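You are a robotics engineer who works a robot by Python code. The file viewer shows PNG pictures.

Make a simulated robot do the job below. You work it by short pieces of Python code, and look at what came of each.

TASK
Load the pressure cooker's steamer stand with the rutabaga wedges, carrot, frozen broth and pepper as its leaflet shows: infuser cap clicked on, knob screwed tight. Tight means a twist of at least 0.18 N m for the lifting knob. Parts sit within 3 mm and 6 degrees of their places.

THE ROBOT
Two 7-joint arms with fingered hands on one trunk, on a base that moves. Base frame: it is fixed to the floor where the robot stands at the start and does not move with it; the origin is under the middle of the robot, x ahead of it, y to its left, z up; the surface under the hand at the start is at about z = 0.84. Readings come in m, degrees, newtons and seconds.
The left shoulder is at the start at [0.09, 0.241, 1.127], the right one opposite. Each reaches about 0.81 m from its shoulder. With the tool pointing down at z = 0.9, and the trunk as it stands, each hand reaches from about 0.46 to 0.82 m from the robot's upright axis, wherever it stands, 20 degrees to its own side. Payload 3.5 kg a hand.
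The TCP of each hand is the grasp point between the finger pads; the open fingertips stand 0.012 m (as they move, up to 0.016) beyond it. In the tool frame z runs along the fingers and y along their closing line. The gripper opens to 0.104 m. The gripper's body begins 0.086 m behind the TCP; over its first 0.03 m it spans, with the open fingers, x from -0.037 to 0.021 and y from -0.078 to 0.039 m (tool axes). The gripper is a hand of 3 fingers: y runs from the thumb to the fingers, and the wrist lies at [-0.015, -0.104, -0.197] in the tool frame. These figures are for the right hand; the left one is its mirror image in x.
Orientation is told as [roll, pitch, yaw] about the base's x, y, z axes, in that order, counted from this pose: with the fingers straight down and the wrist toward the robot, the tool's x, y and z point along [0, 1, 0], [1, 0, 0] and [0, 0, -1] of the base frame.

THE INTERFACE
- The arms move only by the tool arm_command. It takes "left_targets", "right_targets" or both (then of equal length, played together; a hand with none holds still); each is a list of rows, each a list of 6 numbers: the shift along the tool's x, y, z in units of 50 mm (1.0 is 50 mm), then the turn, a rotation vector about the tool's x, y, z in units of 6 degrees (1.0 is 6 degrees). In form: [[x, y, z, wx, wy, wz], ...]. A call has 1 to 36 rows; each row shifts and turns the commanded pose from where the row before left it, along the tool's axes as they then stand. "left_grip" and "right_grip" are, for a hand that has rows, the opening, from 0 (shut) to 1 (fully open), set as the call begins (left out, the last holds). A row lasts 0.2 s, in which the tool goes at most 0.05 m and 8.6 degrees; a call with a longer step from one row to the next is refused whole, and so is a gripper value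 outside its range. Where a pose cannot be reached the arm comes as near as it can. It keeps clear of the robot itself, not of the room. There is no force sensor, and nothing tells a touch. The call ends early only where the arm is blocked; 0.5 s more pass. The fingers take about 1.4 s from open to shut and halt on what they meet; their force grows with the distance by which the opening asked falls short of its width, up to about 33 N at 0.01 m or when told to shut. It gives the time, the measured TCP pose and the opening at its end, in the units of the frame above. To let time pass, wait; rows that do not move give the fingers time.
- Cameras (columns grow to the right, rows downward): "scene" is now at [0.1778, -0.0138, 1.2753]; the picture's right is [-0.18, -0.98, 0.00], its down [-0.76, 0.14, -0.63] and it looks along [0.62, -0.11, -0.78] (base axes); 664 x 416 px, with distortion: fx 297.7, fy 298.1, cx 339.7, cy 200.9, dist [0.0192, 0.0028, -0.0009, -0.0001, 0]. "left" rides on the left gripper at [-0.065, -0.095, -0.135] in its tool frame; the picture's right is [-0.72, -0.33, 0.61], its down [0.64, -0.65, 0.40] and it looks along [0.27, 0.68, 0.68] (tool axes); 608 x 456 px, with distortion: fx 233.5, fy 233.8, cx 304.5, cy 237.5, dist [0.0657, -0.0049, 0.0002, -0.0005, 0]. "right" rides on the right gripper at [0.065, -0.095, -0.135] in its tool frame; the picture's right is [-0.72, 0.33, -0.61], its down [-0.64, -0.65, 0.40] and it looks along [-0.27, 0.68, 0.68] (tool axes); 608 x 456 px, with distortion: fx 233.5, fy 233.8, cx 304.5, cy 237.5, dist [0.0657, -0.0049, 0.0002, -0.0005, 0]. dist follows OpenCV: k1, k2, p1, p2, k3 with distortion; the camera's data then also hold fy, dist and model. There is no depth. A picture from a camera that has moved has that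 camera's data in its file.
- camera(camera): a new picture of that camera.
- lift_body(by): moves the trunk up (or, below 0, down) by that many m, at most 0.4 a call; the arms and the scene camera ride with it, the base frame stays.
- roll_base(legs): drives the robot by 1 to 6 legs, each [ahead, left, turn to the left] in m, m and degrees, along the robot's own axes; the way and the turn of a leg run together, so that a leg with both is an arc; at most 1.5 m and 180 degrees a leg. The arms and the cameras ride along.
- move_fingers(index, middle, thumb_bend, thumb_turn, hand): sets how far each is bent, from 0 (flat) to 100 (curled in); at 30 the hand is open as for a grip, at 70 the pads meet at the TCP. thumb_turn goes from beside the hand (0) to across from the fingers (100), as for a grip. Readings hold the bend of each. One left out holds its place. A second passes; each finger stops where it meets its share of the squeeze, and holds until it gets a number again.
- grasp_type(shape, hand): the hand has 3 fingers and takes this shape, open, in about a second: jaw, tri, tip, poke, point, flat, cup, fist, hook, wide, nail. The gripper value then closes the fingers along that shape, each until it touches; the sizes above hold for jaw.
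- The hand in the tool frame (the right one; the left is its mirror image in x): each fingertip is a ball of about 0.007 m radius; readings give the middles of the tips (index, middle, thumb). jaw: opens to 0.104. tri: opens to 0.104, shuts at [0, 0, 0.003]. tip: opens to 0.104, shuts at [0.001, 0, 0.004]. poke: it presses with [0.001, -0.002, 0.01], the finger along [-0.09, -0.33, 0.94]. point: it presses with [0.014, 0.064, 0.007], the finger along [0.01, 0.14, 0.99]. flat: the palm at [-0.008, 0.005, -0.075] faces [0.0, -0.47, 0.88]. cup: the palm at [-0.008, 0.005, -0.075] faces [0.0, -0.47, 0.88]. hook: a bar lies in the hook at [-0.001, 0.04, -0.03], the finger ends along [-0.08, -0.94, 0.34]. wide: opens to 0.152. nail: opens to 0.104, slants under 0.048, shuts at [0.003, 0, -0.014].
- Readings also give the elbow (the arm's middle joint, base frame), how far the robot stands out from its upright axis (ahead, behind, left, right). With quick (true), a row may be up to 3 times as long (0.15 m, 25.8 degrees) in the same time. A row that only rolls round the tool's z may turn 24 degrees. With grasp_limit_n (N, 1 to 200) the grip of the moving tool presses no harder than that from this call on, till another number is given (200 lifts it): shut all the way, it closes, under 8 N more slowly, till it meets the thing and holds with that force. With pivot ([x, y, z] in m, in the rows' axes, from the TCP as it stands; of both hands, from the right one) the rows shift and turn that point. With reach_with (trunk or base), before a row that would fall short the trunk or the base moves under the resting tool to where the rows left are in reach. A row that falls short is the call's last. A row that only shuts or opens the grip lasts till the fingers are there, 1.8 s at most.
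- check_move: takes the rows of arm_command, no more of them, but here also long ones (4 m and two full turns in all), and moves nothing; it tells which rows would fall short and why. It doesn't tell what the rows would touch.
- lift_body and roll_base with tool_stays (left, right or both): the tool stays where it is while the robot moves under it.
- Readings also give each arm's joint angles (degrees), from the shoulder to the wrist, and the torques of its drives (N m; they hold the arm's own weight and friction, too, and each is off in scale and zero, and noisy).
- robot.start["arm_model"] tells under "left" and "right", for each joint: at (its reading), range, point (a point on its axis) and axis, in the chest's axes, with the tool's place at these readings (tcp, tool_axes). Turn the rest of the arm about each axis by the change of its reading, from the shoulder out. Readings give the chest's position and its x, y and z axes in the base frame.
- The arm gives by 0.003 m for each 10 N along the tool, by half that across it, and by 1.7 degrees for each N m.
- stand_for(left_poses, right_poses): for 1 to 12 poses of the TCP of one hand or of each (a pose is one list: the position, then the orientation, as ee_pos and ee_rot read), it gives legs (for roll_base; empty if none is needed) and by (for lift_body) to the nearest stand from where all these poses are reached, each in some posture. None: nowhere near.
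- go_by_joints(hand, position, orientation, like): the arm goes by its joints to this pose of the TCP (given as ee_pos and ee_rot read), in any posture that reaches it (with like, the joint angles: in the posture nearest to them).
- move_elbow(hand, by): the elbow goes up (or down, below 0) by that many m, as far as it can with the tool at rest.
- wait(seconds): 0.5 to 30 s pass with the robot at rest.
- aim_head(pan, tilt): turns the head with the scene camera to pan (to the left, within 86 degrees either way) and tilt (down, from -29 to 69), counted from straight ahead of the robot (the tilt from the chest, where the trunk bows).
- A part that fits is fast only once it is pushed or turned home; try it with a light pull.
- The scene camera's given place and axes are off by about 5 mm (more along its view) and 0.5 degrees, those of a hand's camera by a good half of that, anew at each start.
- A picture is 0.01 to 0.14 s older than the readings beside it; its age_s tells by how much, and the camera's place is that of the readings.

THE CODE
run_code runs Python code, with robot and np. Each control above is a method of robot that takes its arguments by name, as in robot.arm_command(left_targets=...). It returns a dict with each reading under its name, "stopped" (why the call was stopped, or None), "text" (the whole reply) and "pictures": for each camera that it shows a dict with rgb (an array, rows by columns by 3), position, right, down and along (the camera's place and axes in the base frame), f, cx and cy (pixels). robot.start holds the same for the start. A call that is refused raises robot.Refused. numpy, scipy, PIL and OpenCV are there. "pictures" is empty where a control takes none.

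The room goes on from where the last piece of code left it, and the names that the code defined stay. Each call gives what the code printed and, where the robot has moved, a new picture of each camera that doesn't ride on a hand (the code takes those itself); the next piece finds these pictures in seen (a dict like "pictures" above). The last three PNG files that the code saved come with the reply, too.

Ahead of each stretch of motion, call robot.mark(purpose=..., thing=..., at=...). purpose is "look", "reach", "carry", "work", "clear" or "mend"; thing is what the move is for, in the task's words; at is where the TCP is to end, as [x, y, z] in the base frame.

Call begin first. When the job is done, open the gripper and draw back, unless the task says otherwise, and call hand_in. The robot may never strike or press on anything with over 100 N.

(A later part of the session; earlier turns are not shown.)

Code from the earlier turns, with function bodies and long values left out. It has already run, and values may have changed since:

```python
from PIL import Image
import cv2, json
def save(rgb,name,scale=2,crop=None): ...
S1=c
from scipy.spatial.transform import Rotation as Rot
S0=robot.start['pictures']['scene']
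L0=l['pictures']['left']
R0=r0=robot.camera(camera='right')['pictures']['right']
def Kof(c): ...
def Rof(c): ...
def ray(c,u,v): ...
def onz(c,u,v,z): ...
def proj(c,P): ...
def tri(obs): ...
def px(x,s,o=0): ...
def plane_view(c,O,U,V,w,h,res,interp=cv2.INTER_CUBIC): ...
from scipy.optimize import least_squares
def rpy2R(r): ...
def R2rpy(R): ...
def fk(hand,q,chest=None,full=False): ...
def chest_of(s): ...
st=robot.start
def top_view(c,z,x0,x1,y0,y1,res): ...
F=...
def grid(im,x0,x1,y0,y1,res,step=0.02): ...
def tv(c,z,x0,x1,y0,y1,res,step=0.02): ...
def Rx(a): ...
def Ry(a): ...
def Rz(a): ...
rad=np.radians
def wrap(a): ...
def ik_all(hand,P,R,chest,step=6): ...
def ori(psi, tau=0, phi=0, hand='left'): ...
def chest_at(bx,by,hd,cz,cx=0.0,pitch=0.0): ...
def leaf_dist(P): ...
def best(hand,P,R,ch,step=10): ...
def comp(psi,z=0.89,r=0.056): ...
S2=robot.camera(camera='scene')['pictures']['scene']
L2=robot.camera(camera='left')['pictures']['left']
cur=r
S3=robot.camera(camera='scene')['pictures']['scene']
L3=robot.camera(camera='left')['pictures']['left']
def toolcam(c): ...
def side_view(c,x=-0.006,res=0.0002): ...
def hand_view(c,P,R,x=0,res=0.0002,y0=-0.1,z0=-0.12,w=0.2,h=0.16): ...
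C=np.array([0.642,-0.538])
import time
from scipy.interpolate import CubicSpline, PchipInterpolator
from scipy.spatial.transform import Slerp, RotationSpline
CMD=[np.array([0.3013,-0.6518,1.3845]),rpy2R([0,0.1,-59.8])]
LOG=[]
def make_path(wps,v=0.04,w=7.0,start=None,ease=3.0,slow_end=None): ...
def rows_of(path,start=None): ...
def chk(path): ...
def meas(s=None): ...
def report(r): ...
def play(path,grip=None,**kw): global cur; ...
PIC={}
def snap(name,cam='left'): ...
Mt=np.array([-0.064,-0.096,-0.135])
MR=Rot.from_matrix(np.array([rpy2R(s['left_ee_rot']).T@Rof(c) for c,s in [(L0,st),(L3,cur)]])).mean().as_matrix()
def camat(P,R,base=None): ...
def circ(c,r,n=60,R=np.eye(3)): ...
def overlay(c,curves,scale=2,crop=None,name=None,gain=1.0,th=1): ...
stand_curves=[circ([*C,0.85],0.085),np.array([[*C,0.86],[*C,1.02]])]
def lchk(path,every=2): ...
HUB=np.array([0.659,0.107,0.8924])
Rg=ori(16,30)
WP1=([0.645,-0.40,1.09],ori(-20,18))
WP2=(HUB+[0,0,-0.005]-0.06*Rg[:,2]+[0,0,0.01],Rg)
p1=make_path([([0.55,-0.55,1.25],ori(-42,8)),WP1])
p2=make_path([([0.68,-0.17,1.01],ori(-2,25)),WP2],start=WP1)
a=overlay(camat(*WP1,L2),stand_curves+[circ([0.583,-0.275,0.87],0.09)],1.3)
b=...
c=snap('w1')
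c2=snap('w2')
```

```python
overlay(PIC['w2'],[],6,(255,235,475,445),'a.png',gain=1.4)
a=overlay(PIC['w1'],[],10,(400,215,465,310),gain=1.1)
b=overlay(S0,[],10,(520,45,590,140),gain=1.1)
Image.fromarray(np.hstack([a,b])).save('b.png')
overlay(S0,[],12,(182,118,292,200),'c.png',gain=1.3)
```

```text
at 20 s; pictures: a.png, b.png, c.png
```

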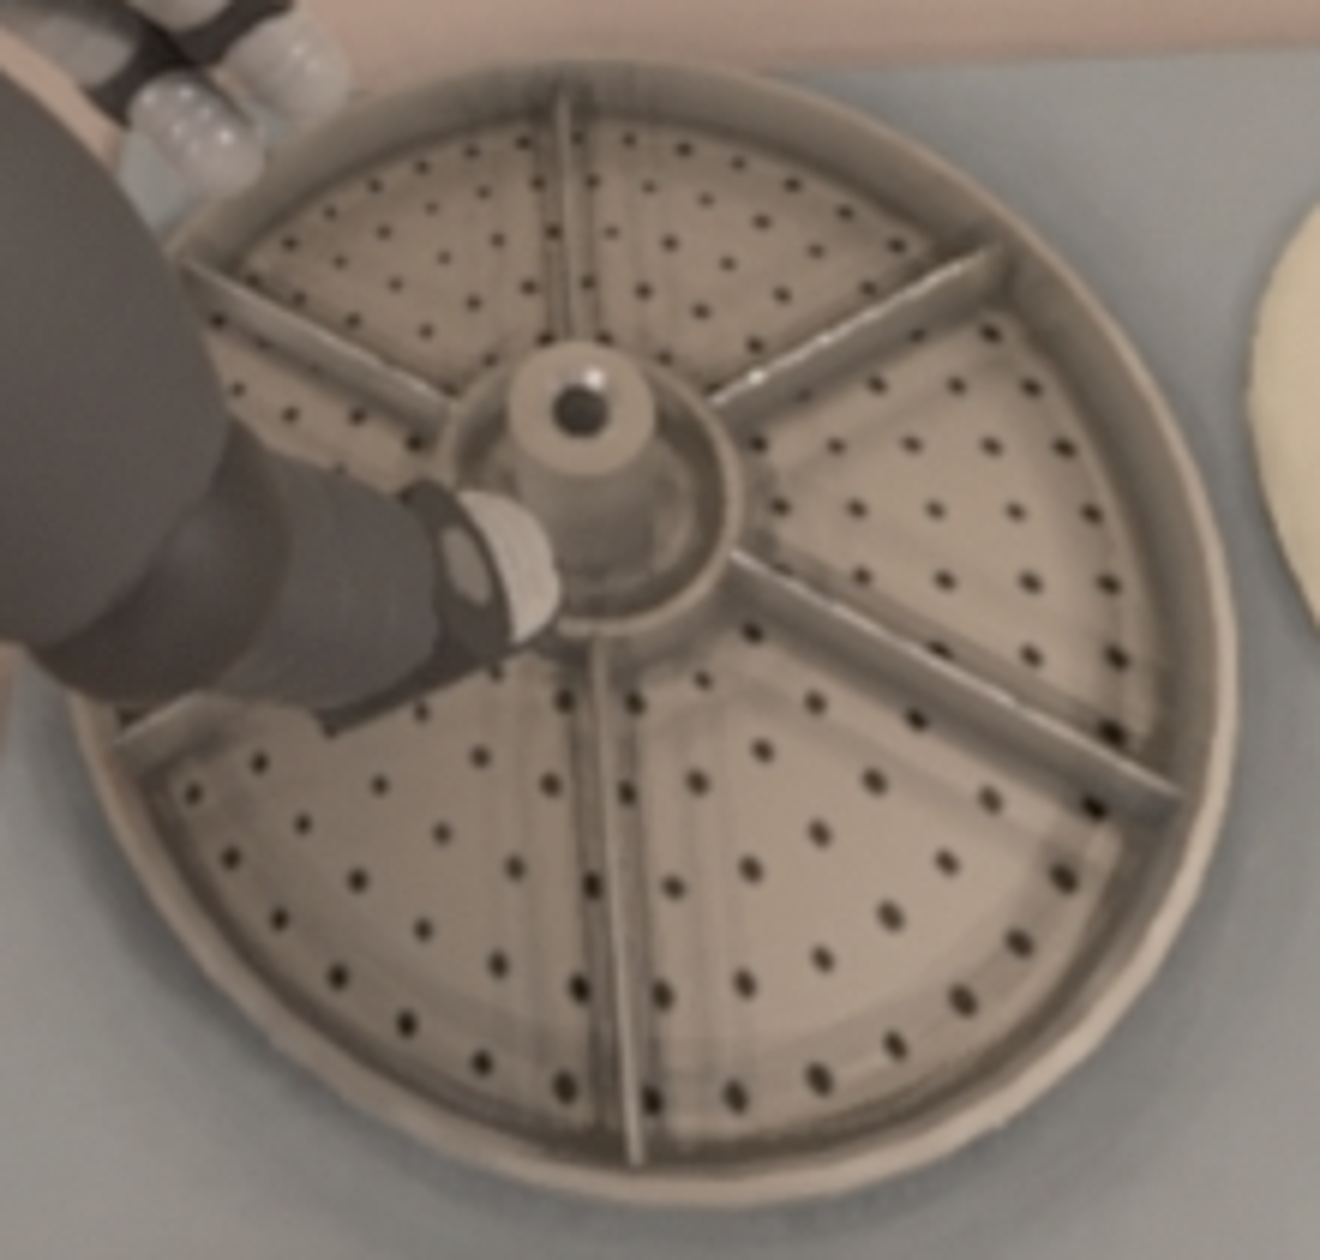

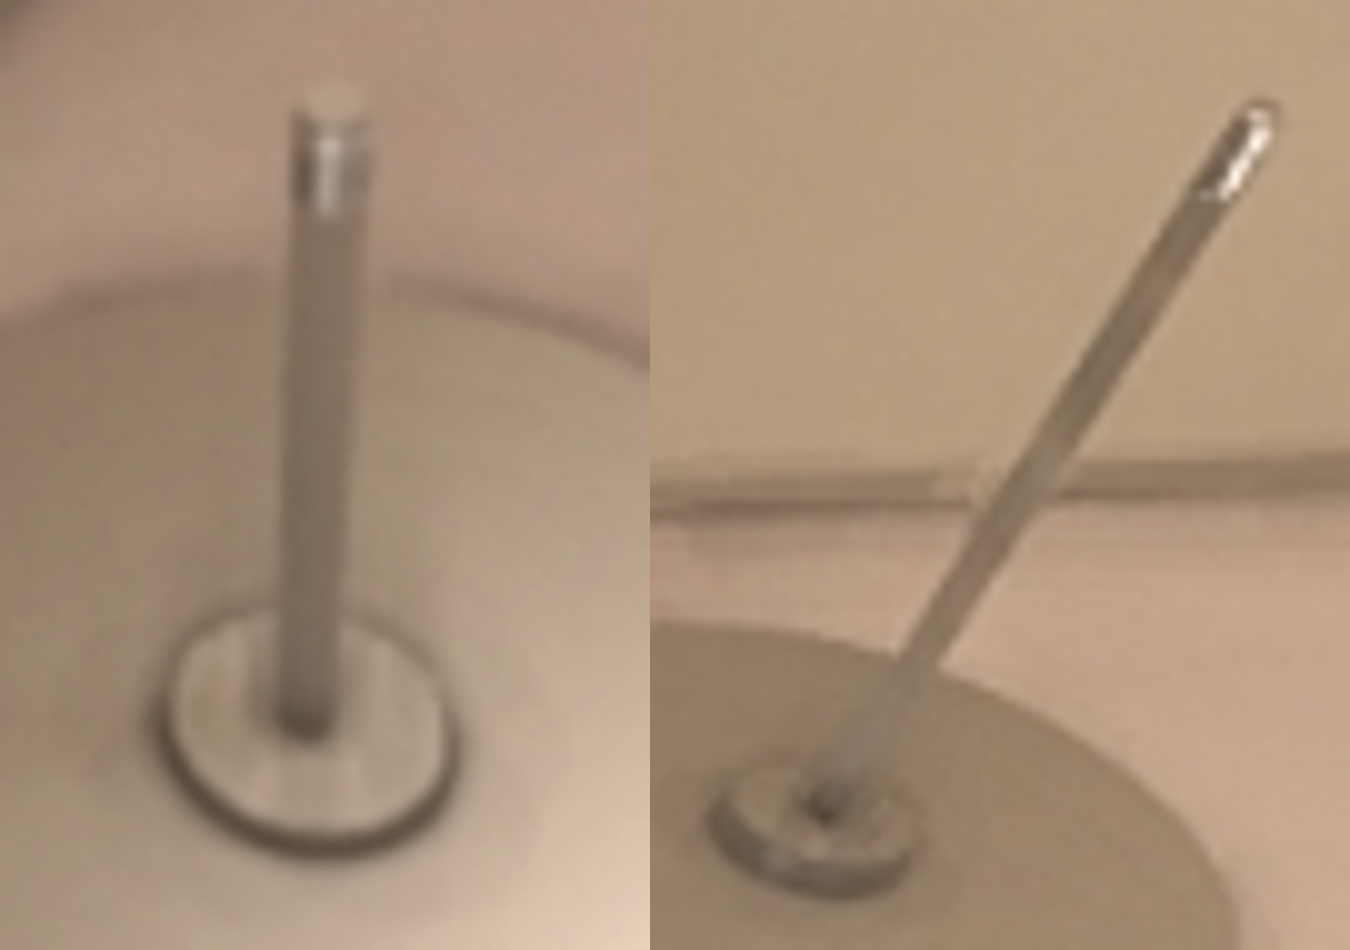

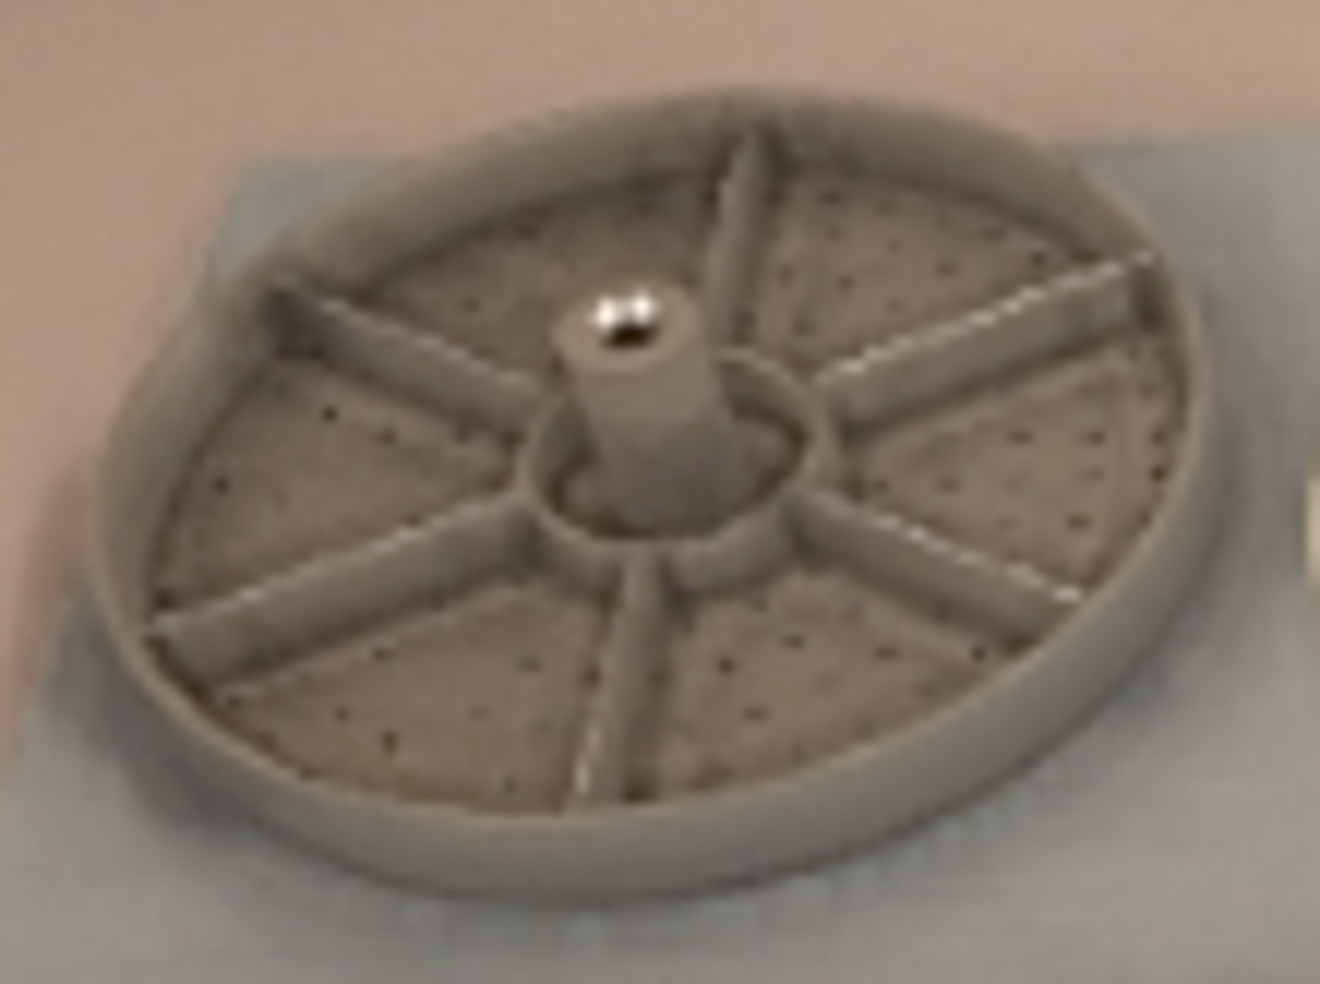

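```python
for n in ['w1','w2']:
    c=PIC[n]; P,R=c['meas']; print(R.T@(c['position']-P),np.degrees(Rot.from_matrix(MR.T@R.T@Rof(c)).as_rotvec()))
    P,R=c['cmd']; print('  cmd',R.T@(c['position']-P),np.degrees(Rot.from_matrix(MR.T@R.T@Rof(c)).as_rotvec()))
    P2,R2=fk('left',c['state']['left_joint angles'],chest_of(c['state'])); print('  fk-cmd',P2-P,np.degrees(Rot.from_matrix(R2@R.T).as_rotvec()))
from scipy import ndimage as ndi
def lum(c): return c['rgb'].astype(float)@[0.3,0.5,0.2]
def blobs(c,sig=1.1,thr=2.0):
    g=np.log(lum(c)+8)*100
    gxx=ndi.gaussian_filter(g,sig,order=(0,2));gyy=ndi.gaussian_filter(g,sig,order=(2,0));gxy=ndi.gaussian_filter(g,sig,order=(1,1))
    lam=(gxx+gyy)/2-np.sqrt(((gxx-gyy)/2)**2+gxy**2)
    mx=(lam==ndi.maximum_filter(lam,5))&(lam>thr); out=[]
    det=gxx+gyy
    for v,u in zip(*np.nonzero(mx)):
        if not(2<u<g.shape[1]-3 and 2<v<g.shape[0]-3): continue
        w=np.clip(lam[v-2:v+3,u-2:u+3]-0.2*lam[v,u],0,None); yy,xx=np.mgrid[-2:3,-2:3]
        out.append((u+(w*xx).sum()/w.sum(),v+(w*yy).sum()/w.sum(),lam[v,u]))
    return np.array(out)
c=PIC['w2']; B=blobs(c,1.0,1.0)
Pb=np.array([onz(c,u,v,0.855) for u,v,_ in B]); 
ok=np.linalg.norm(Pb[:,:2]-HUB[:2],axis=1)<0.088; B=B[ok];Pb=Pb[ok]
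cen=np.array([0.6605,0.1055])
rr=np.linalg.norm(Pb[:,:2]-cen,axis=1); aa=np.degrees(np.arctan2(*(Pb[:,:2]-cen).T[::-1]))
im=np.full((500,1440,3),255,np.uint8)
for a_,r_,b_ in zip(aa,rr,B): cv2.circle(im,(int((a_+180)*4),int(500-r_*5000)),3,(0,0,0),-1)
for r_ in np.arange(0,0.1,0.01): cv2.line(im,(0,int(500-r_*5000)),(1440,int(500-r_*5000)),(200,200,255),1)
Image.fromarray(im).save('a.png')
```

```text
[-0.0631 -0.0962 -0.1364] [-0.0502 -0.0519  0.1012]
  cmd [-0.0629 -0.0945 -0.1374] [0.106  0.0232 0.1008]
  fk-cmd [ 0.0014 -0.0013  0.    ] [-0.0324 -0.0344 -0.1298]
[-0.0653 -0.0949 -0.1359] [-0.027   0.0956  0.0537]
  cmd [-0.0643 -0.0952 -0.1352] [0.2413 0.2229 0.0105]
  fk-cmd [-0.001   0.0002 -0.0013] [-0.1493 -0.2021 -0.0414]
at 20 s; pictures: a.png
```

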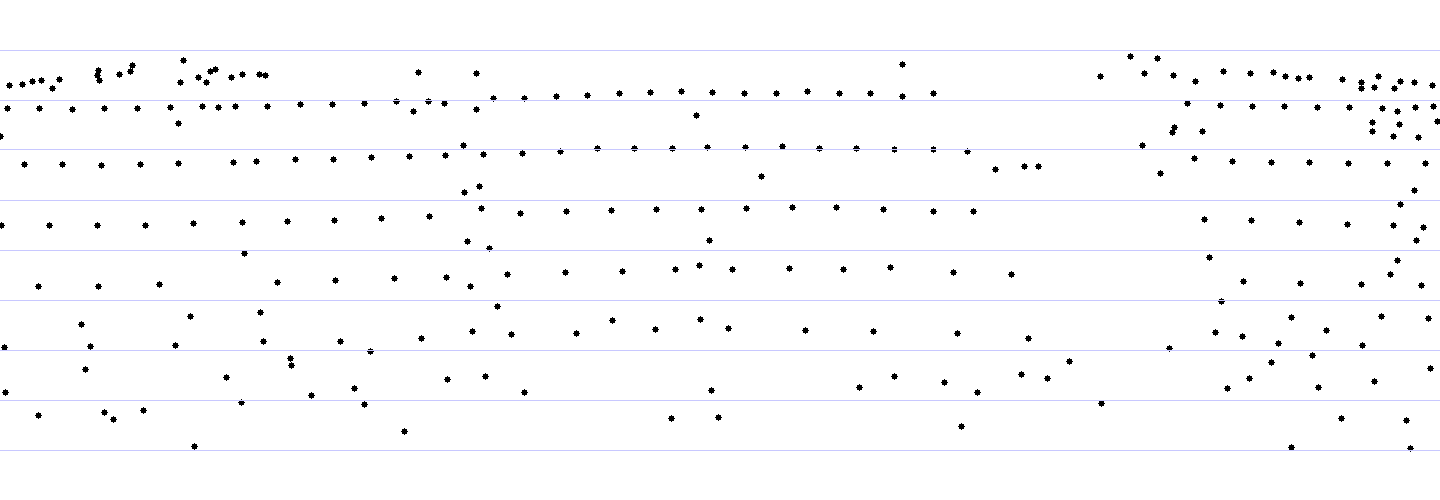

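```python
def rv(v): return Rot.from_rotvec(v).as_matrix()
for n,c,s,k in [('S0',S0,st,'scene'),('S1',S1,st,'scene'),('S2',S2,st,'scene'),('S3',S3,st,'scene'),('L0',L0,st,'left'),('R0',R0,st,'right'),('L3',L3,None,'left'),('L2',L2,None,'left')]:
    c['cam']=k; c['state']=s if s is not None else {'left_fingertips':st['left_fingertips']}; PIC[n]=c
def nominal_hand(c):
    Rc=Rof(c)@MR.T; Pc=c['position']-Rc@Mt
    if 'cmd' not in c: return Pc,Rc
    P2,R2=fk('left',c['state']['left_joint angles'],chest_of(c['state']))
    Rm=Rot.from_matrix(np.array([Rc,c['meas'][1],R2])).mean().as_matrix()
    Pm=0.4*(c['position']-Rm@Mt)+0.4*c['meas'][0]+0.2*P2
    if np.linalg.norm(Pm-c['cmd'][0])<0.0025 and not c.get('contact'): Pm=0.6*Pm+0.4*c['cmd'][0]
    return Pm,Rm
G=dict(m_left=np.zeros(6),m_scene=np.zeros(6),m_right=np.zeros(6))
SIG=dict(m_left=[0.002]*3+[rad(0.25)]*3,m_scene=[0.004,0.004,0.006]+[rad(0.4)]*3,m_right=[0.002]*3+[rad(0.25)]*3)
MEAN={}
def hand_of(n,g=None):
    g=g or G; c=PIC[n]
    if 'nom' not in c: c['nom']=nominal_hand(c)
    d=g.get('d_'+n,np.zeros(6)); return c['nom'][0]+d[:3],rv(d[3:])@c['nom'][1]
def pose_of(n,g=None):
    g=g or G; c=PIC[n]; m=g['m_'+c['cam']]
    if c['cam']=='left':
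        P,R=hand_of(n,g); return P+R@(Mt+m[:3]),R@MR@rv(m[3:])
    if 'Rn' not in c: c['Rn']=Rof(c)
    d=g.get('d_'+n,np.zeros(6)); return c['position']+d[:3]+c['Rn']@m[:3],rv(d[3:])@c['Rn']@rv(m[3:])
def cam(n,g=None):
    P,R=pose_of(n,g); d=dict(PIC[n]); d.update(position=P,right=R[:,0],down=R[:,1],along=R[:,2]); return d
def pj(c,PR,X):
    Q=(np.atleast_2d(X)-PR[0])@PR[1]; z=np.maximum(Q[:,2],1e-3); x=Q[:,0]/z;y=Q[:,1]/z
    k1,k2,p1,p2,k3=c['dist']; r2=np.minimum(x*x+y*y,6); g=1+k1*r2+k2*r2*r2
    return np.c_[c['f']*(x*g+2*p1*x*y+p2*(r2+2*x*x))+c['cx'],c['fy']*(y*g+p1*(r2+2*y*y)+2*p2*x*y)+c['cy']]
BODY=np.array([(0,585),(50,585),(130,530),(400,480),(520,443),(600,457),(700,505),(725,560),(650,610),(705,690),(748,760),(720,885),(660,868),(497,768),(445,885),(245,1065),(195,1140),(0,1140)])/2.5
def mask_of(n):
    c=PIC[n]
    if 'mask' in c: return c['mask']
    m=np.full(c['rgb'].shape[:2],255,np.uint8)
    if c['cam']=='left':
        cv2.fillPoly(m,[BODY.astype(np.int32)],0)
        t=pj(c,(Mt,MR),np.array(c['state']['left_fingertips']))
        I=lambda p:tuple(int(round(x)) for x in p)
        for k in (0,1): cv2.line(m,(275,222),I(t[k]),0,26)
        cv2.line(m,(275,322),I(t[2]),0,40); cv2.line(m,(270,318),I(0.45*np.array([270,318])+0.55*t[2]),0,52)
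    if c['cam']=='right': cv2.fillPoly(m,[np.array([(608,220),(370,170),(300,215),(300,280),(230,370),(250,400),(400,330),(520,456),(608,456)])],0)
    m[:3]=0;m[-3:]=0;m[:,:3]=0;m[:,-3:]=0
    c['mask']=m; return m
def find_edges(n,X,T,rng=2.5,chan=None,pol=0,minstr=2.0,g=None):
    c=PIC[n]; PR=pose_of(n,g); uv=pj(c,PR,X); t=pj(c,PR,X+T*1e-4)-uv; t/=np.linalg.norm(t,axis=1,keepdims=True)+1e-12
    nr=np.c_[-t[:,1],t[:,0]]   # for a counter-clockwise outline seen from above this points outward
    s=np.arange(-rng-1,rng+1.01,0.125)
    if 'sm' not in c: c['sm']=np.stack([ndi.spline_filter(ndi.gaussian_filter(c['rgb'][...,k].astype(float),0.5)) for k in range(3)])
    prof=0
    for a in (-1,0,1):
        p=uv[:,None]+s[None,:,None]*nr[:,None]+a*t[:,None]
        prof=prof+np.stack([ndi.map_coordinates(c['sm'][k],[p[...,1],p[...,0]],prefilter=False,mode='nearest') for k in range(3)],-1)/3
    d=(prof[:,8:]-prof[:,:-8]); sc=s[4:-4]
    if chan is None: sco=np.linalg.norm(d,axis=2)/1.7 if pol==0 else -pol*(d@[0.3,0.5,0.2])
    else: sco=np.abs(d@np.array(chan)) if pol==0 else -pol*(d@np.array(chan))
    k=sco.argmax(1); stg=sco.max(1); m=mask_of(n); h,w=m.shape
    iu=np.clip(np.round(uv).astype(int),0,[w-1,h-1])
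    ok=(k>0)&(k<len(sc)-1)&(stg>minstr)&(m[iu[:,1],iu[:,0]]>0)&(((X-PR[0])@PR[1])[:,2]>0.03)
    return uv+sc[k][:,None]*nr,nr,ok
class Edge:
    def __init__(s,n,f,sig=0.5,name='',**kw): s.n,s.f,s.sig,s.kw,s.name=n,f,sig,kw,name
    def update(s,g,rng):
        X,T=s.f(g); s.e,s.nr,s.ok=find_edges(s.n,X,T,rng,g=g,**s.kw)
    def res(s,g,PR):
        X,_=s.f(g); return (((pj(PIC[s.n],PR,X)-s.e)*s.nr).sum(1)/s.sig)[s.ok]
class Pts:
    def __init__(s,n,f,uv,sig=0.6,name=''): s.n,s.f,s.uv,s.sig,s.name=n,f,np.atleast_2d(np.array(uv,float)),sig,name
    def update(s,g,rng): pass
    def res(s,g,PR): return ((pj(PIC[s.n],PR,s.f(g))-s.uv)/s.sig).ravel()
class Dots:
    def __init__(s,n,f,sig=0.4,name='dots',thr=1.0,bs=1.0):
        s.n,s.f,s.sig,s.name=n,f,sig,name; c=PIC[n]
        s.B=blobs(c,bs,thr)[:,:2]; m=mask_of(n); iu=np.round(s.B).astype(int); s.B=s.B[m[iu[:,1],iu[:,0]]>0]
    def update(s,g,rng):
        uv=pj(PIC[s.n],pose_of(s.n,g),s.f(g)); D=np.linalg.norm(uv[:,None]-s.B[None],axis=2)
        s.ok=D.min(1)<rng; s.e=s.B[D.argmin(1)]
    def res(s,g,PR): return ((pj(PIC[s.n],PR,s.f(g))-s.e)[s.ok]/s.sig).ravel()
def solve(obs,free,rngs=(3,2,1.5),verbose=True,extra=None):
    for k in free:
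        if k not in G:
            assert k.startswith('d_'),k
            G[k]=np.zeros(6); SIG.setdefault(k,[0.0005]*3+[rad(0.06)]*3 if 'cmd' in PIC[k[2:]] and PIC[k[2:]]['cam']=='left' else [0.001]*3+[rad(0.1)]*3)
        G[k]=np.array(G[k],float)
    sz=np.cumsum([0]+[G[k].size for k in free])
    def unpack(x):
        g=dict(G)
        for i,k in enumerate(free): g[k]=x[sz[i]:sz[i+1]]
        return g
    def fun(x):
        g=unpack(x); PR={n:pose_of(n,g) for n in {o.n for o in obs}}
        r=np.concatenate([o.res(g,PR[o.n]) for o in obs]); r=np.sign(r)*np.sqrt(4*np.log1p(r*r/4))
        pr=[(g[k]-MEAN.get(k,0))/np.array(SIG[k]) for k in free if k in SIG]
        if extra: pr.append(np.atleast_1d(extra(g)))
        return np.concatenate([r]+pr)
    x=np.concatenate([G[k] for k in free])
    for rng in rngs:
        g=unpack(x)
        for o in obs: o.update(g,rng)
        sol=least_squares(fun,x,x_scale='jac',max_nfev=12); x=sol.x
    G.update({k:v.copy() for k,v in unpack(x).items() if k in free})
    sd=np.sqrt(np.diag(np.linalg.pinv(sol.jac.T@sol.jac)))
    if verbose:
        print(' '.join('%s/%s:%d,%.2f'%(o.n,o.name,len(r_),np.sqrt(np.mean(r_**2))*o.sig) for o in obs for r_ in [o.res(G,pose_of(o.n))] if len(r_)))
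        for i,k in enumerate(free):
            if k[:2] in('d_','m_'): print(k,np.round(G[k][:3]*1000,1),np.round(np.degrees(G[k][3:]),2),'+-',np.round(sd[sz[i]:sz[i]+3]*1000,1),np.round(np.degrees(sd[sz[i]+3:sz[i+1]]),2))
            else: print(k,G[k],'+-',sd[sz[i]:sz[i+1]])
def arc(c,r,a0=0,a1=360,n=36,R=None):
    a=rad(np.linspace(a0,a1,n,endpoint=(a1-a0)<360)); X=np.c_[r*np.cos(a),r*np.sin(a),0*a]; T=np.c_[-np.sin(a),np.cos(a),0*a]
    if R is not None: X=X@R.T;T=T@R.T
    return X+np.array(c),T
def seg(a,b,n=6,m=0.12):
    a=np.array(a,float);b=np.array(b,float); t=np.linspace(m,1-m,n)[:,None]; return a+t*(b-a),np.tile((b-a)/np.linalg.norm(b-a),(n,1))
def cat(L): return np.vstack([x for x,_ in L]),np.vstack([t for _,t in L])
# dot pattern from w2
def fitring(sel,r0):
    best_=None
    for n in range(int(2*np.pi*r0/0.0113)-3,int(2*np.pi*r0/0.0113)+4):
        z=np.exp(1j*n*rad(aa[sel])).mean()
        if best_ is None or abs(z)>best_[0]: best_=(abs(z),n,np.degrees(np.angle(z))/n)
    return best_
cen=np.array([0.6621,0.1056])
rr=np.linalg.norm(Pb[:,:2]-cen,axis=1); aa=np.degrees(np.arctan2(*(Pb[:,:2]-cen).T[::-1]))
for r0 in [0.033,0.045,0.0568,0.069,0.080]:
    sel=abs(rr-r0)<0.0012; print(r0,sel.sum(),np.median(rr[sel]),fitring(sel,r0))
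```

```text
0.033 18 0.03234674276463031 (np.float64(0.7451682131398716), 18, np.float64(1.7990137052456054))
0.045 22 0.04443329017414331 (np.float64(0.8824426955923903), 25, np.float64(2.7227848937663426))
0.0568 28 0.056534934881229175 (np.float64(0.8984973833715962), 31, np.float64(-4.917585857784451))
0.069 33 0.06872800505403938 (np.float64(0.9331180583883817), 38, np.float64(-3.1742901959584136))
0.08 41 0.07973118503060359 (np.float64(0.7994089591690546), 45, np.float64(-1.9590414405688437))
at 20 s; pictures: none, as the robot has not moved
```

```python
NR=[18,25,31,38,45]
G.update(grey=np.array([0.6621,0.1056,0.855,rad(-9)]),gr_r=np.array([0.0325,0.0445,0.0565,0.0685,0.080]),gr_p=rad(np.array([1.8,2.7,-4.9,-3.2,-2.0])+9),
 gr_s=np.array([0.088,0.016,0.0245,0.011,0.037,0.012,0.012]), # rim R, rim h, ring R(outer), ring h, hub h, hub r, rib h   (heights over the floor)
 lid=np.array([0.627,-0.084,0.855,0.089]),stand=np.array([0.642,-0.539,0.85]),st_s=np.array([0.085,0.018,0.01,0.167]),
 wsh=np.array([0.0135,0.085,0.881]),green=np.array([0.583,-0.275,0.872,0.088,0.894]))
for k,(x,y,a) in dict(W1=(0.4756,0.1716,0),W2=(0.451,-0.0164,-5),W3=(0.381,0.191,-16),W4=(0.367,0.088,-2),W5=(0.357,-0.003,-7),W6=(0.369,-0.304,140)).items():
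    G[k]=np.array([x-0.028*np.cos(rad(a)),y-0.028*np.sin(rad(a)),rad(a)])
def frame(p):
    if len(p)==4: return p[:3],Rz(p[3])
    return p[:3],rv([p[4],p[5],0])@Rz(p[3])
def tf(F,XT): return XT[0]@F[1].T+F[0],XT[1]@F[1].T
def gdots(g):
    return np.vstack([np.c_[r*np.cos(p+2*np.pi*np.arange(n)/n),r*np.sin(p+2*np.pi*np.arange(n)/n),np.zeros(n)] for r,p,n in zip(g['gr_r'],g['gr_p'],NR)])
def wedge_pts(g):
    w0,Ro=g['wsh'][:2]; a=0.028; d=np.array([np.cos(rad(30)),np.sin(rad(30))]); p=np.array([a,w0]); b=p@d; t=-b+np.sqrt(b*b-p@p+Ro*Ro); e=p+t*d
    return p,e,np.degrees(np.arctan2(e[1],e[0]))
def wedge_top(g,z=0,parts='iRaL',n=6):
    p,e,al=wedge_pts(g); L=[]
    if 'i' in parts: L.append(seg([p[0],p[1],z],[p[0],-p[1],z],max(3,n//2),0.25))
    if 'R' in parts: L.append(seg([p[0],-p[1],z],[e[0],-e[1],z],n))
    if 'a' in parts: L.append(arc([0,0,z],g['wsh'][1],-al+3,al-3,n+2))
    if 'L' in parts: L.append(seg([e[0],e[1],z],[p[0],p[1],z],n))
    return cat(L)
def wedge_outline(g,z=0):
    p,e,al=wedge_pts(g); return np.vstack([[p[0],p[1],z],[p[0],-p[1],z],arc([0,0,z],g['wsh'][1],-al,al,14)[0],[p[0],p[1],z]])
def wF(g,k): return np.array([g[k][0],g[k][1],g['wsh'][2]]),Rz(g[k][2])
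def Z(n,u,v,s,o=(0,0)): return [px(u,s,o[0]),px(v,s,o[1])]
OBS=[]
for k,ns in dict(W1=['S0'],W2=['S0','L0'],W3=['S0','L0'],W4=['S0','L0'],W5=['S0','L0'],W6=['S0','R0','S1']).items():
    for n in ns: OBS.append(Edge(n,lambda g,k=k:tf(wF(g,k),wedge_top(g)),name=k))
for n,a in [('S0',(0,360)),('L0',(0,360)),('R0',(0,360)),('w2',(20,170)),('S1',(-150,10))]:
    OBS.append(Edge(n,lambda g,a=a:arc(g['lid'][:3],g['lid'][3],*a,30),name='lid',pol=1))
for n,a in [('w1',(0,360)),('S0',(0,360)),('S1',(0,360)),('S3',(-20,190)),('R0',(40,170))]:
    OBS.append(Edge(n,lambda g,a=a:arc(g['stand'],g['st_s'][0],*a,30),name='base',sig=0.8))
OBS.append(Pts('w1',lambda g:g['stand']+[0,0,g['st_s'][3]],Z('w1',332,106,10,(400,215)),name='tip'))
OBS.append(Pts('S0',lambda g:g['stand']+[0,0,g['st_s'][3]],Z('S0',1260-650,113,10,(520,45)),name='tip'))
OBS.append(Pts('S1',lambda g:g['stand']+[0,0,g['st_s'][3]],Z('S1',597,284,2.5),name='tip',sig=0.8))
OBS.append(Pts('S2',lambda g:g['stand']+[0,0,g['st_s'][3]],Z('S2',586,320,2.5),name='tip',sig=0.8))
OBS.append(Pts('S3',lambda g:g['stand']+[0,0,g['st_s'][3]],Z('S3',1168,327,2.5),name='tip',sig=0.8))
OBS.append(Pts('L2',lambda g:g['stand']+[0,0,g['st_s'][3]],Z('L2',495,777,2),name='tip',sig=0.8))
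OBS.append(Pts('L3',lambda g:g['stand']+[0,0,g['st_s'][3]],Z('L3',576,772,2),name='tip',sig=0.8))
OBS.append(Edge('w1',lambda g:arc(g['stand']+[0,0,g['st_s'][2]],g['st_s'][1],0,360,20),name='boss',pol=1))
OBS.append(Pts('S0',lambda g:g['stand']+[0,0,g['st_s'][2]],Z('S0',826-650,805,10,(520,45)),name='boss'))
OBS.append(Pts('L2',lambda g:g['stand']+[0,0,g['st_s'][2]],Z('L2',587,772,2),name='boss',sig=0.9))
OBS.append(Pts('L3',lambda g:g['stand']+[0,0,g['st_s'][2]],Z('L3',645,769,2),name='boss',sig=0.9))
gF=lambda g:frame(g['grey'])
hubtop=lambda g:gF(g)[0]+[0,0,g['gr_s'][4]]
OBS.append(Pts('w2',hubtop,Z('w2',582,407,6,(255,235)),sig=0.3,name='hub'))
OBS.append(Pts('S0',hubtop,Z('S0',626,322,12,(182,118)),sig=0.3,name='hub'))
OBS.append(Pts('L0',hubtop,Z('L0',703,562,2),name='hub')); OBS.append(Pts('R0',hubtop,Z('R0',14,39,2),name='hub'))
OBS.append(Dots('w2',lambda g:gdots(g)@gF(g)[1].T+gF(g)[0]))
# rim top outer edge, ring top, rib ends (picked)
def onring(n,uvs,rf,zf,sig=0.5,name=''):
    class O:
        pass
    o=O(); o.n=n;o.sig=sig;o.name=name; uvs=np.array(uvs)
    def upd(g,rng):
        X,T=arc(zf(g),rf(g),0,360,720); PR=pose_of(n,g); uv=pj(PIC[n],PR,X); o.k=np.linalg.norm(uv[None]-uvs[:,None],axis=2).argmin(1)
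        t=uv[(o.k+1)%720]-uv[o.k-1]; t/=np.linalg.norm(t,axis=1,keepdims=True); o.nr=np.c_[-t[:,1],t[:,0]]
    def res(g,PR):
        a=o.k*2*np.pi/720; X=np.array(zf(g))+rf(g)*np.c_[np.cos(a),np.sin(a),0*a]
        return ((pj(PIC[n],PR,X)-uvs)*o.nr).sum(1)/sig
    o.update=upd;o.res=res; return o
zz=lambda L,s,o:[Z('',u,v,s,o) for u,v in L]
OBS.append(onring('w2',zz([(590,57),(800,100),(1000,232),(1150,410),(1228,580),(1238,700),(1200,900),(1090,1055),(900,1170),(700,1205),(500,1170),(300,1060),(150,900),(200,222)],6,(255,235)),lambda g:g['gr_s'][0],lambda g:gF(g)[0]+[0,0,g['gr_s'][1]],name='rim'))
OBS.append(onring('S0',zz([(750,86),(1000,122),(1170,245),(1212,380),(1140,560),(900,745),(560,828),(300,778),(120,640),(90,520),(200,320),(450,158)],12,(182,118)),lambda g:g['gr_s'][0],lambda g:gF(g)[0]+[0,0,g['gr_s'][1]],name='rim'))
OBS.append(onring('w2',zz([(690,388),(744,490),(716,575),(650,625),(580,636),(450,420)],6,(255,235)),lambda g:g['gr_s'][2],lambda g:gF(g)[0]+[0,0,g['gr_s'][3]],name='ring'))
OBS.append(onring('S0',zz([(760,350),(830,430),(770,515),(640,553),(545,528),(515,470)],12,(182,118)),lambda g:g['gr_s'][2],lambda g:gF(g)[0]+[0,0,g['gr_s'][3]],name='ring'))
OBS.append(onring('w2',zz([(580,340),(654,410),(585,476),(509,405),(634,360),(530,452)],6,(255,235)),lambda g:g['gr_s'][5],hubtop,name='hubr',sig=0.3))
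ribend=lambda g:np.array([[0.0855*np.cos(rad(60*k)),0.0855*np.sin(rad(60*k)),g['gr_s'][6]] for k in range(6)])@gF(g)[1].T+gF(g)[0]
OBS.append(Pts('w2',ribend,zz([(563,95),(183,263),(115,745),(637,1163),(1181,795),(998,247)],6,(255,235)),name='ribs'))
OBS.append(Pts('S0',ribend,zz([(752,135),(280,288),(148,632),(572,808),(1085,600),(1152,256)],12,(182,118)),name='ribs'))
for k in ['creamhub','greenhub','sp1','sp2','car1','car2','knob','cap','cup']:
    G[k]=tri(F[k])[0]
    for c_,u,v in F[k]:
        n=[m for m in PIC if PIC[m] is c_][0]; OBS.append(Pts(n,lambda g,k=k:g[k],[u,v],sig=0.8,name=k))
for k,n,u,v in [('greenhub','S2',262,670),('greenhub','S3',843,466),('sp2','S2',124,938),('sp2','S3',740,582),('car2','S2',431,813),('car2','S3',904,620),('knob','S2',337,828),('knob','S3',851,591)]:
    OBS.append(Pts(n,lambda g,k=k:g[k],Z(n,u,v,2.5),sig=0.8,name=k))
FREE=['m_left','m_scene','m_right']+['d_'+n for n in ['S0','S1','S2','S3','L0','L2','L3','R0','w1','w2']]+['grey','gr_r','gr_p','gr_s','lid','stand','st_s','wsh']+['W%d'%i for i in range(1,7)]+['creamhub','greenhub','sp1','sp2','car1','car2','knob','cap','cup']
t0=time.time(); solve(OBS,FREE,rngs=(4,2.5,1.5)); print(time.time()-t0)
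```

```text
S0/W1:23,0.10 S0/W2:23,0.17 L0/W2:23,0.56 S0/W3:23,0.17 L0/W3:23,0.16 S0/W4:23,0.16 L0/W4:23,0.16 S0/W5:22,0.45 L0/W5:23,0.13 S0/W6:23,0.19 R0/W6:23,0.18 S1/W6:23,0.11 S0/lid:30,0.12 L0/lid:30,0.09 R0/lid:30,0.11 w2/lid:24,0.12 S1/lid:30,0.12 w1/base:25,0.89 S0/base:29,0.50 S1/base:28,0.45 S3/base:30,0.73 R0/base:26,0.97 w1/tip:2,0.27 S0/tip:2,0.25 S1/tip:2,0.42 S2/tip:2,0.36 S3/tip:2,0.69 L2/tip:2,0.54 L3/tip:2,0.06 w1/boss:18,0.23 S0/boss:2,1.00 L2/boss:2,0.95 L3/boss:2,0.52 w2/hub:2,0.27 S0/hub:2,0.21 L0/hub:2,0.63 R0/hub:2,1.25 w2/dots:248,0.22 w2/rim:14,1.20 S0/rim:12,0.40 w2/ring:6,0.38 S0/ring:6,0.34 w2/hubr:6,0.25 w2/ribs:12,0.87 S0/ribs:12,0.64 S0/creamhub:2,0.25 L0/creamhub:2,0.18 R0/creamhub:2,0.08 S1/creamhub:2,0.11 S0/greenhub:2,0.35 L0/greenhub:2,0.51 R0/greenhub:2,0.52 S1/greenhub:2,0.38 S0/sp1:2,0.18 L0/sp1:2,0.39 R0/sp1:2,0.08 S1/sp1:2,0.28 S0/sp2:2,0.11 L0/sp2:2,0.14 R0/sp2:2,0.56 S1/sp2:2,0.14 S0/car1:2,0.25 L0/car1:2,0.46 S1/car1:2,0.23 S0/car2:2,0.23 R0/car2:2,0.11 S1/car2:2,0.12 S0/knob:2,0.38 R0/knob:2,0.39 S1/knob:2,0.14 S0/cap:2,0.06 R0/cap:2,0.12 S1/cap:2,0.13 S0/cup:2,0.12 L0/cup:2,0.14 S2/greenhub:2,0.26 S3/greenhub:2,0.34 S2/sp2:2,0.27 S3/sp2:2,0.20 S2/car2:2,0.29 S3/car2:2,0.41 S2/knob:2,0.17 S3/knob:2,0.47
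m_left [ 0.4 -0.5 -0.4] [-0.2   0.17  0.01] +- [1.1 1.2 1.3] [0.09 0.11 0.11]
m_scene [2.  0.8 4.1] [-0.04 -0.06  0.38] +- [1.1 1.5 1.4] [0.11 0.1  0.11]
m_right [0.3 0.1 2.7] [ 0.03 -0.09  0.23] +- [1.4 1.4 1.4] [0.15 0.15 0.13]
d_S0 [-0.2  0.3  0. ] [ 0.05 -0.01 -0.04] +- [0.8 0.8 0.8] [0.07 0.08 0.07]
d_S1 [-0.7 -1.1  0. ] [-0.01  0.04 -0.05] +- [0.8 0.8 0.8] [0.08 0.08 0.07]
d_S2 [ 0.1  0.1 -0.1] [-0.01 -0.    0.03] +- [0.9 0.8 0.9] [0.09 0.09 0.09]
d_S3 [-0.4  0.6  0.1] [0.02 0.01 0.04] +- [0.9 0.9 0.9] [0.09 0.08 0.09]
d_L0 [-0.9  0.2  0.1] [0.05 0.05 0.08] +- [0.8 0.7 0.8] [0.09 0.09 0.08]
d_L2 [-0.   0.1  0.1] [0.01 0.   0.  ] +- [1.  0.9 0.9] [0.1  0.09 0.09]
d_L3 [-0.2  0.1 -0.1] [0.01 0.03 0.01] +- [0.9 0.9 1. ] [0.09 0.09 0.1 ]
d_R0 [ 0.5 -0.2 -0.4] [ 0.04 -0.   -0.02] +- [0.9 0.9 0.9] [0.09 0.09 0.09]
d_w1 [0.2 0.3 0.2] [ 0.01 -0.01  0.01] +- [0.5 0.4 0.5] [0.06 0.06 0.06]
d_w2 [ 0.3 -0.3 -0.1] [-0.02 -0.03 -0.03] +- [0.5 0.5 0.5] [0.06 0.06 0.06]
grey [ 0.6582  0.1061  0.8575 -0.1372] +- [0.0012 0.0012 0.0014 0.0034]
gr_r [0.0318 0.0438 0.0557 0.0676 0.0786] +- [0.0001 0.0001 0.0001 0.0002 0.0002]
gr_p [0.1741 0.1854 0.0504 0.0809 0.1028] +- [0.0048 0.0034 0.003  0.0028 0.0027]
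gr_s [0.0895 0.0142 0.025  0.0097 0.0355 0.0111 0.0114] +- [0.0002 0.0005 0.0002 0.0006 0.0004 0.0001 0.0005]
lid [ 0.6255 -0.0857  0.8548  0.0898] +- [0.0012 0.0011 0.0014 0.0002]
stand [ 0.6393 -0.5404  0.85  ] +- [0.0016 0.0013 0.0017]
st_s [0.0856 0.018  0.0069 0.1591] +- [0.0003 0.0002 0.0009 0.0008]
wsh [0.0129 0.0838 0.883 ] +- [0.0001 0.0002 0.0015]
W1 [ 0.4448  0.1694 -0.0161] +- [0.0014 0.0015 0.0133]
W2 [ 0.4187 -0.0153 -0.0815] +- [0.0011 0.0011 0.0093]
W3 [ 0.3528  0.1964 -0.276 ] +- [0.0012 0.0013 0.0081]
W4 [ 0.3377  0.0893 -0.0317] +- [0.0011 0.0011 0.0077]
W5 [ 0.3252  0.0013 -0.14  ] +- [0.001  0.001  0.0072]
W6 [ 0.3892 -0.3205  2.4548] +- [0.0011 0.001  0.0052]
creamhub [ 0.6256 -0.0861  0.8708] +- [0.002  0.0012 0.0022]
greenhub [ 0.5818 -0.2771  0.892 ] +- [0.0016 0.0012 0.0019]
sp1 [ 0.4777 -0.1313  0.8735] +- [0.0013 0.0011 0.002 ]
sp2 [ 0.4689 -0.1956  0.8736] +- [0.0012 0.001  0.0018]
car1 [ 0.414  -0.1225  0.8871] +- [0.0014 0.0011 0.0025]
car2 [ 0.4293 -0.3301  0.8877] +- [0.0014 0.0011 0.0021]
knob [ 0.4552 -0.2887  0.8843] +- [0.0014 0.0011 0.0021]
cap [ 0.4034 -0.2011  0.8652] +- [0.0012 0.0011 0.0021]
cup [0.4908 0.0629 0.8852] +- [0.0022 0.0016 0.0039]
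56.34787130355835
at 20 s; pictures: none, as the robot has not moved
```

```python
def off(n):
    P,R=hand_of(n); Pc,Rc=PIC[n]['cmd']; return Pc-P,Rc@R.T
dP,dR=off('w2'); print(dP,np.degrees(Rot.from_matrix(dR).as_rotvec()))
tgt=np.array([*G['grey'][:2],0.8878])+dP+0.0004*np.array([-np.sin(rad(16)),np.cos(rad(16)),0])
p=make_path([(tgt,Rg)],v=0.02); chk(p)
robot.mark(purpose='reach',thing='grey steamer tray',at=list(map(float,tgt)))
play(p); snap('g1')
tips=lambda n:[(hand_of(n)[0]+hand_of(n)[1]@np.array(t),1) for t in PIC[n]['state']['left_fingertips']]
def grey_curves(F,g=None):
    g=g or G; s=g['gr_s']; L=[circ([0,0,s[1]],s[0]),circ([0,0,s[3]],s[2]),circ([0,0,s[4]],s[5])]+[np.array([[r*np.cos(rad(60*k)),r*np.sin(rad(60*k)),s[6]] for r in (0.025,0.086)]) for k in range(6)]
    return [x@F[1].T+F[0] for x in L]
overlay(cam('g1'),grey_curves(gF(G))+tips('g1'),4,(170,170,490,456),'a.png',gain=1.3)
```

```text
[-0.0005  0.0004  0.0003] [0.1679 0.2447 0.1398]
7 rows; every row is in reach | left fingertips at the last pose, as now bent (base frame): [[0.695, 0.11, 0.888], [0.691, 0.124, 0.879], [0.623, 0.095, 0.886]]
t 22.3 stopped None pos [0.6577 0.1055 0.8877] dP(mm) [ 0.1 -1.4 -0.4] dR [-0.04 -0.22 -0.1 ] gap 0.0566 bend [48.0, 48.0, 48.0, 100.0]
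   q [83.1, 131.4, -146.8, 75.7, 51.6, 29.0, 90.9] elbow [0.3829, 0.1009, 1.2762] chest z 1.2602 tq [-6.33, 2.39, 4.1, -2.35, 0.28, 0.39, 0.03]
at 22 s; pictures: scene, a.png
```

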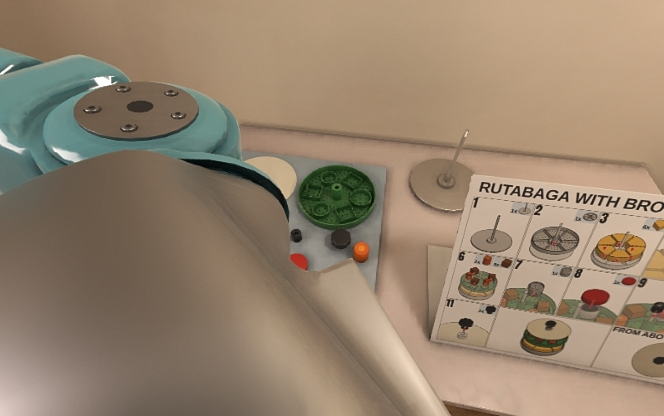

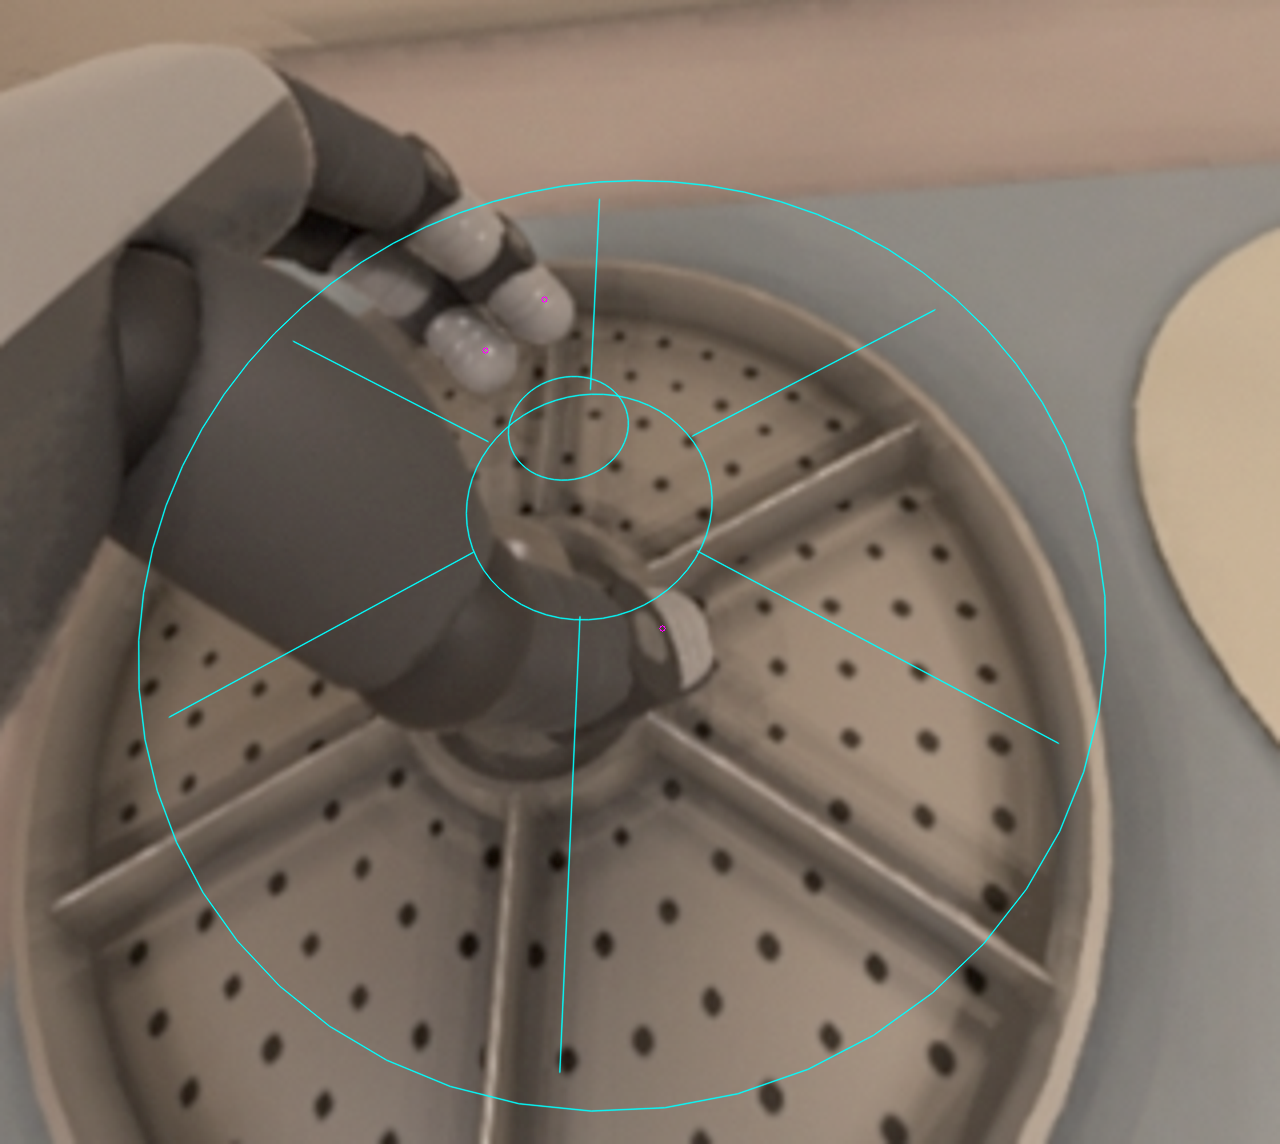

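```python
overlay(cam('g1'),[circ(G['lid'][:3],G['lid'][3])]+[np.array([[0.7,-0.1,0.853],[0.7,0.2,0.853]])]+tips('g1'),2.5,None,'a.png',gain=1.2)
c=cam('g1')
for u,v in [(915,428),(1052,985),(55,910),(650,568),(648,715),(514,798)]:
    print(onz(c,*Z('',u,v,4,(170,170)),0.869))
print(cur['text'])
print(np.round(np.array(rows_of(p,PIC['w2']['cmd'])),3))
```

```text
[0.6623 0.04   0.869 ]
[0.5778 0.0516 0.869 ]
[0.5989 0.1978 0.869 ]
[0.6406 0.0955 0.869 ]
[0.6154 0.0996 0.869 ]
[0.6056 0.1228 0.869 ]
time: 22.3
left_ee_pos: [0.6577, 0.1055, 0.8877]
left_ee_rot: [-30.1, -0.2, 15.9]
left_finger_gap: 0.0566
left_shape: jaw
left_bend: [48.0, 48.0, 48.0, 100.0]
left_fingertips: [[-0.0064, 0.0358, 0.004], [0.0112, 0.0356, 0.0036], [-0.0002, -0.0371, 0.0029]]
left_joint angles: [83.1, 131.4, -146.8, 75.7, 51.6, 29.0, 90.9]
left_joint torques: [-6.33, 2.39, 4.1, -2.35, 0.28, 0.39, 0.03]
left_elbow: [0.3829, 0.1009, 1.2762]
right_ee_pos: [-0.0784, -0.8132, 1.2928]
right_ee_rot: [0.0, 0.3, -59.7]
right_finger_gap: 0.1037
right_shape: jaw
right_bend: [30.0, 30.0, 30.0, 97.0]
right_fingertips: [[0.0057, 0.0574, 0.0028], [-0.0107, 0.0598, 0.0045], [0.0005, -0.0592, 0.0023]]
right_joint angles: [85.8, 63.7, -26.2, 108.8, 77.8, -115.1, 31.5]
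right_joint torques: [8.32, 1.26, 2.22, -0.55, -0.26, 0.99, 0.0]
right_elbow: [-0.2968, -0.6808, 1.2615]
left joints allow a turn about the tool's z of: [50.0, -50.0]
trunk travel left (down, up): [-0.355, 0.399]
robot x, y, heading: [0.0379, -0.2571, -60.0]
stands out: [0.497, 0.24, 0.793, 0.58]
chest position: [0.0538, -0.286, 1.2602]
chest axes: [[0.5005, -0.8613, -0.0879], [0.8646, 0.5024, 0.0], [0.0442, -0.076, 0.9961]]
head pan, tilt: [61.9, 52.0]
[[ 0.004 -0.001  0.057  0.     0.    -0.   ]
 [ 0.012 -0.003  0.17   0.     0.     0.   ]
 [ 0.021 -0.006  0.283  0.     0.     0.   ]
 [ 0.025 -0.007  0.34   0.     0.    -0.   ]
 [ 0.021 -0.006  0.283  0.     0.     0.   ]
 [ 0.012 -0.003  0.17   0.     0.     0.   ]
 [ 0.004 -0.001  0.057  0.     0.     0.   ]]
at 22 s; pictures: a.png
```

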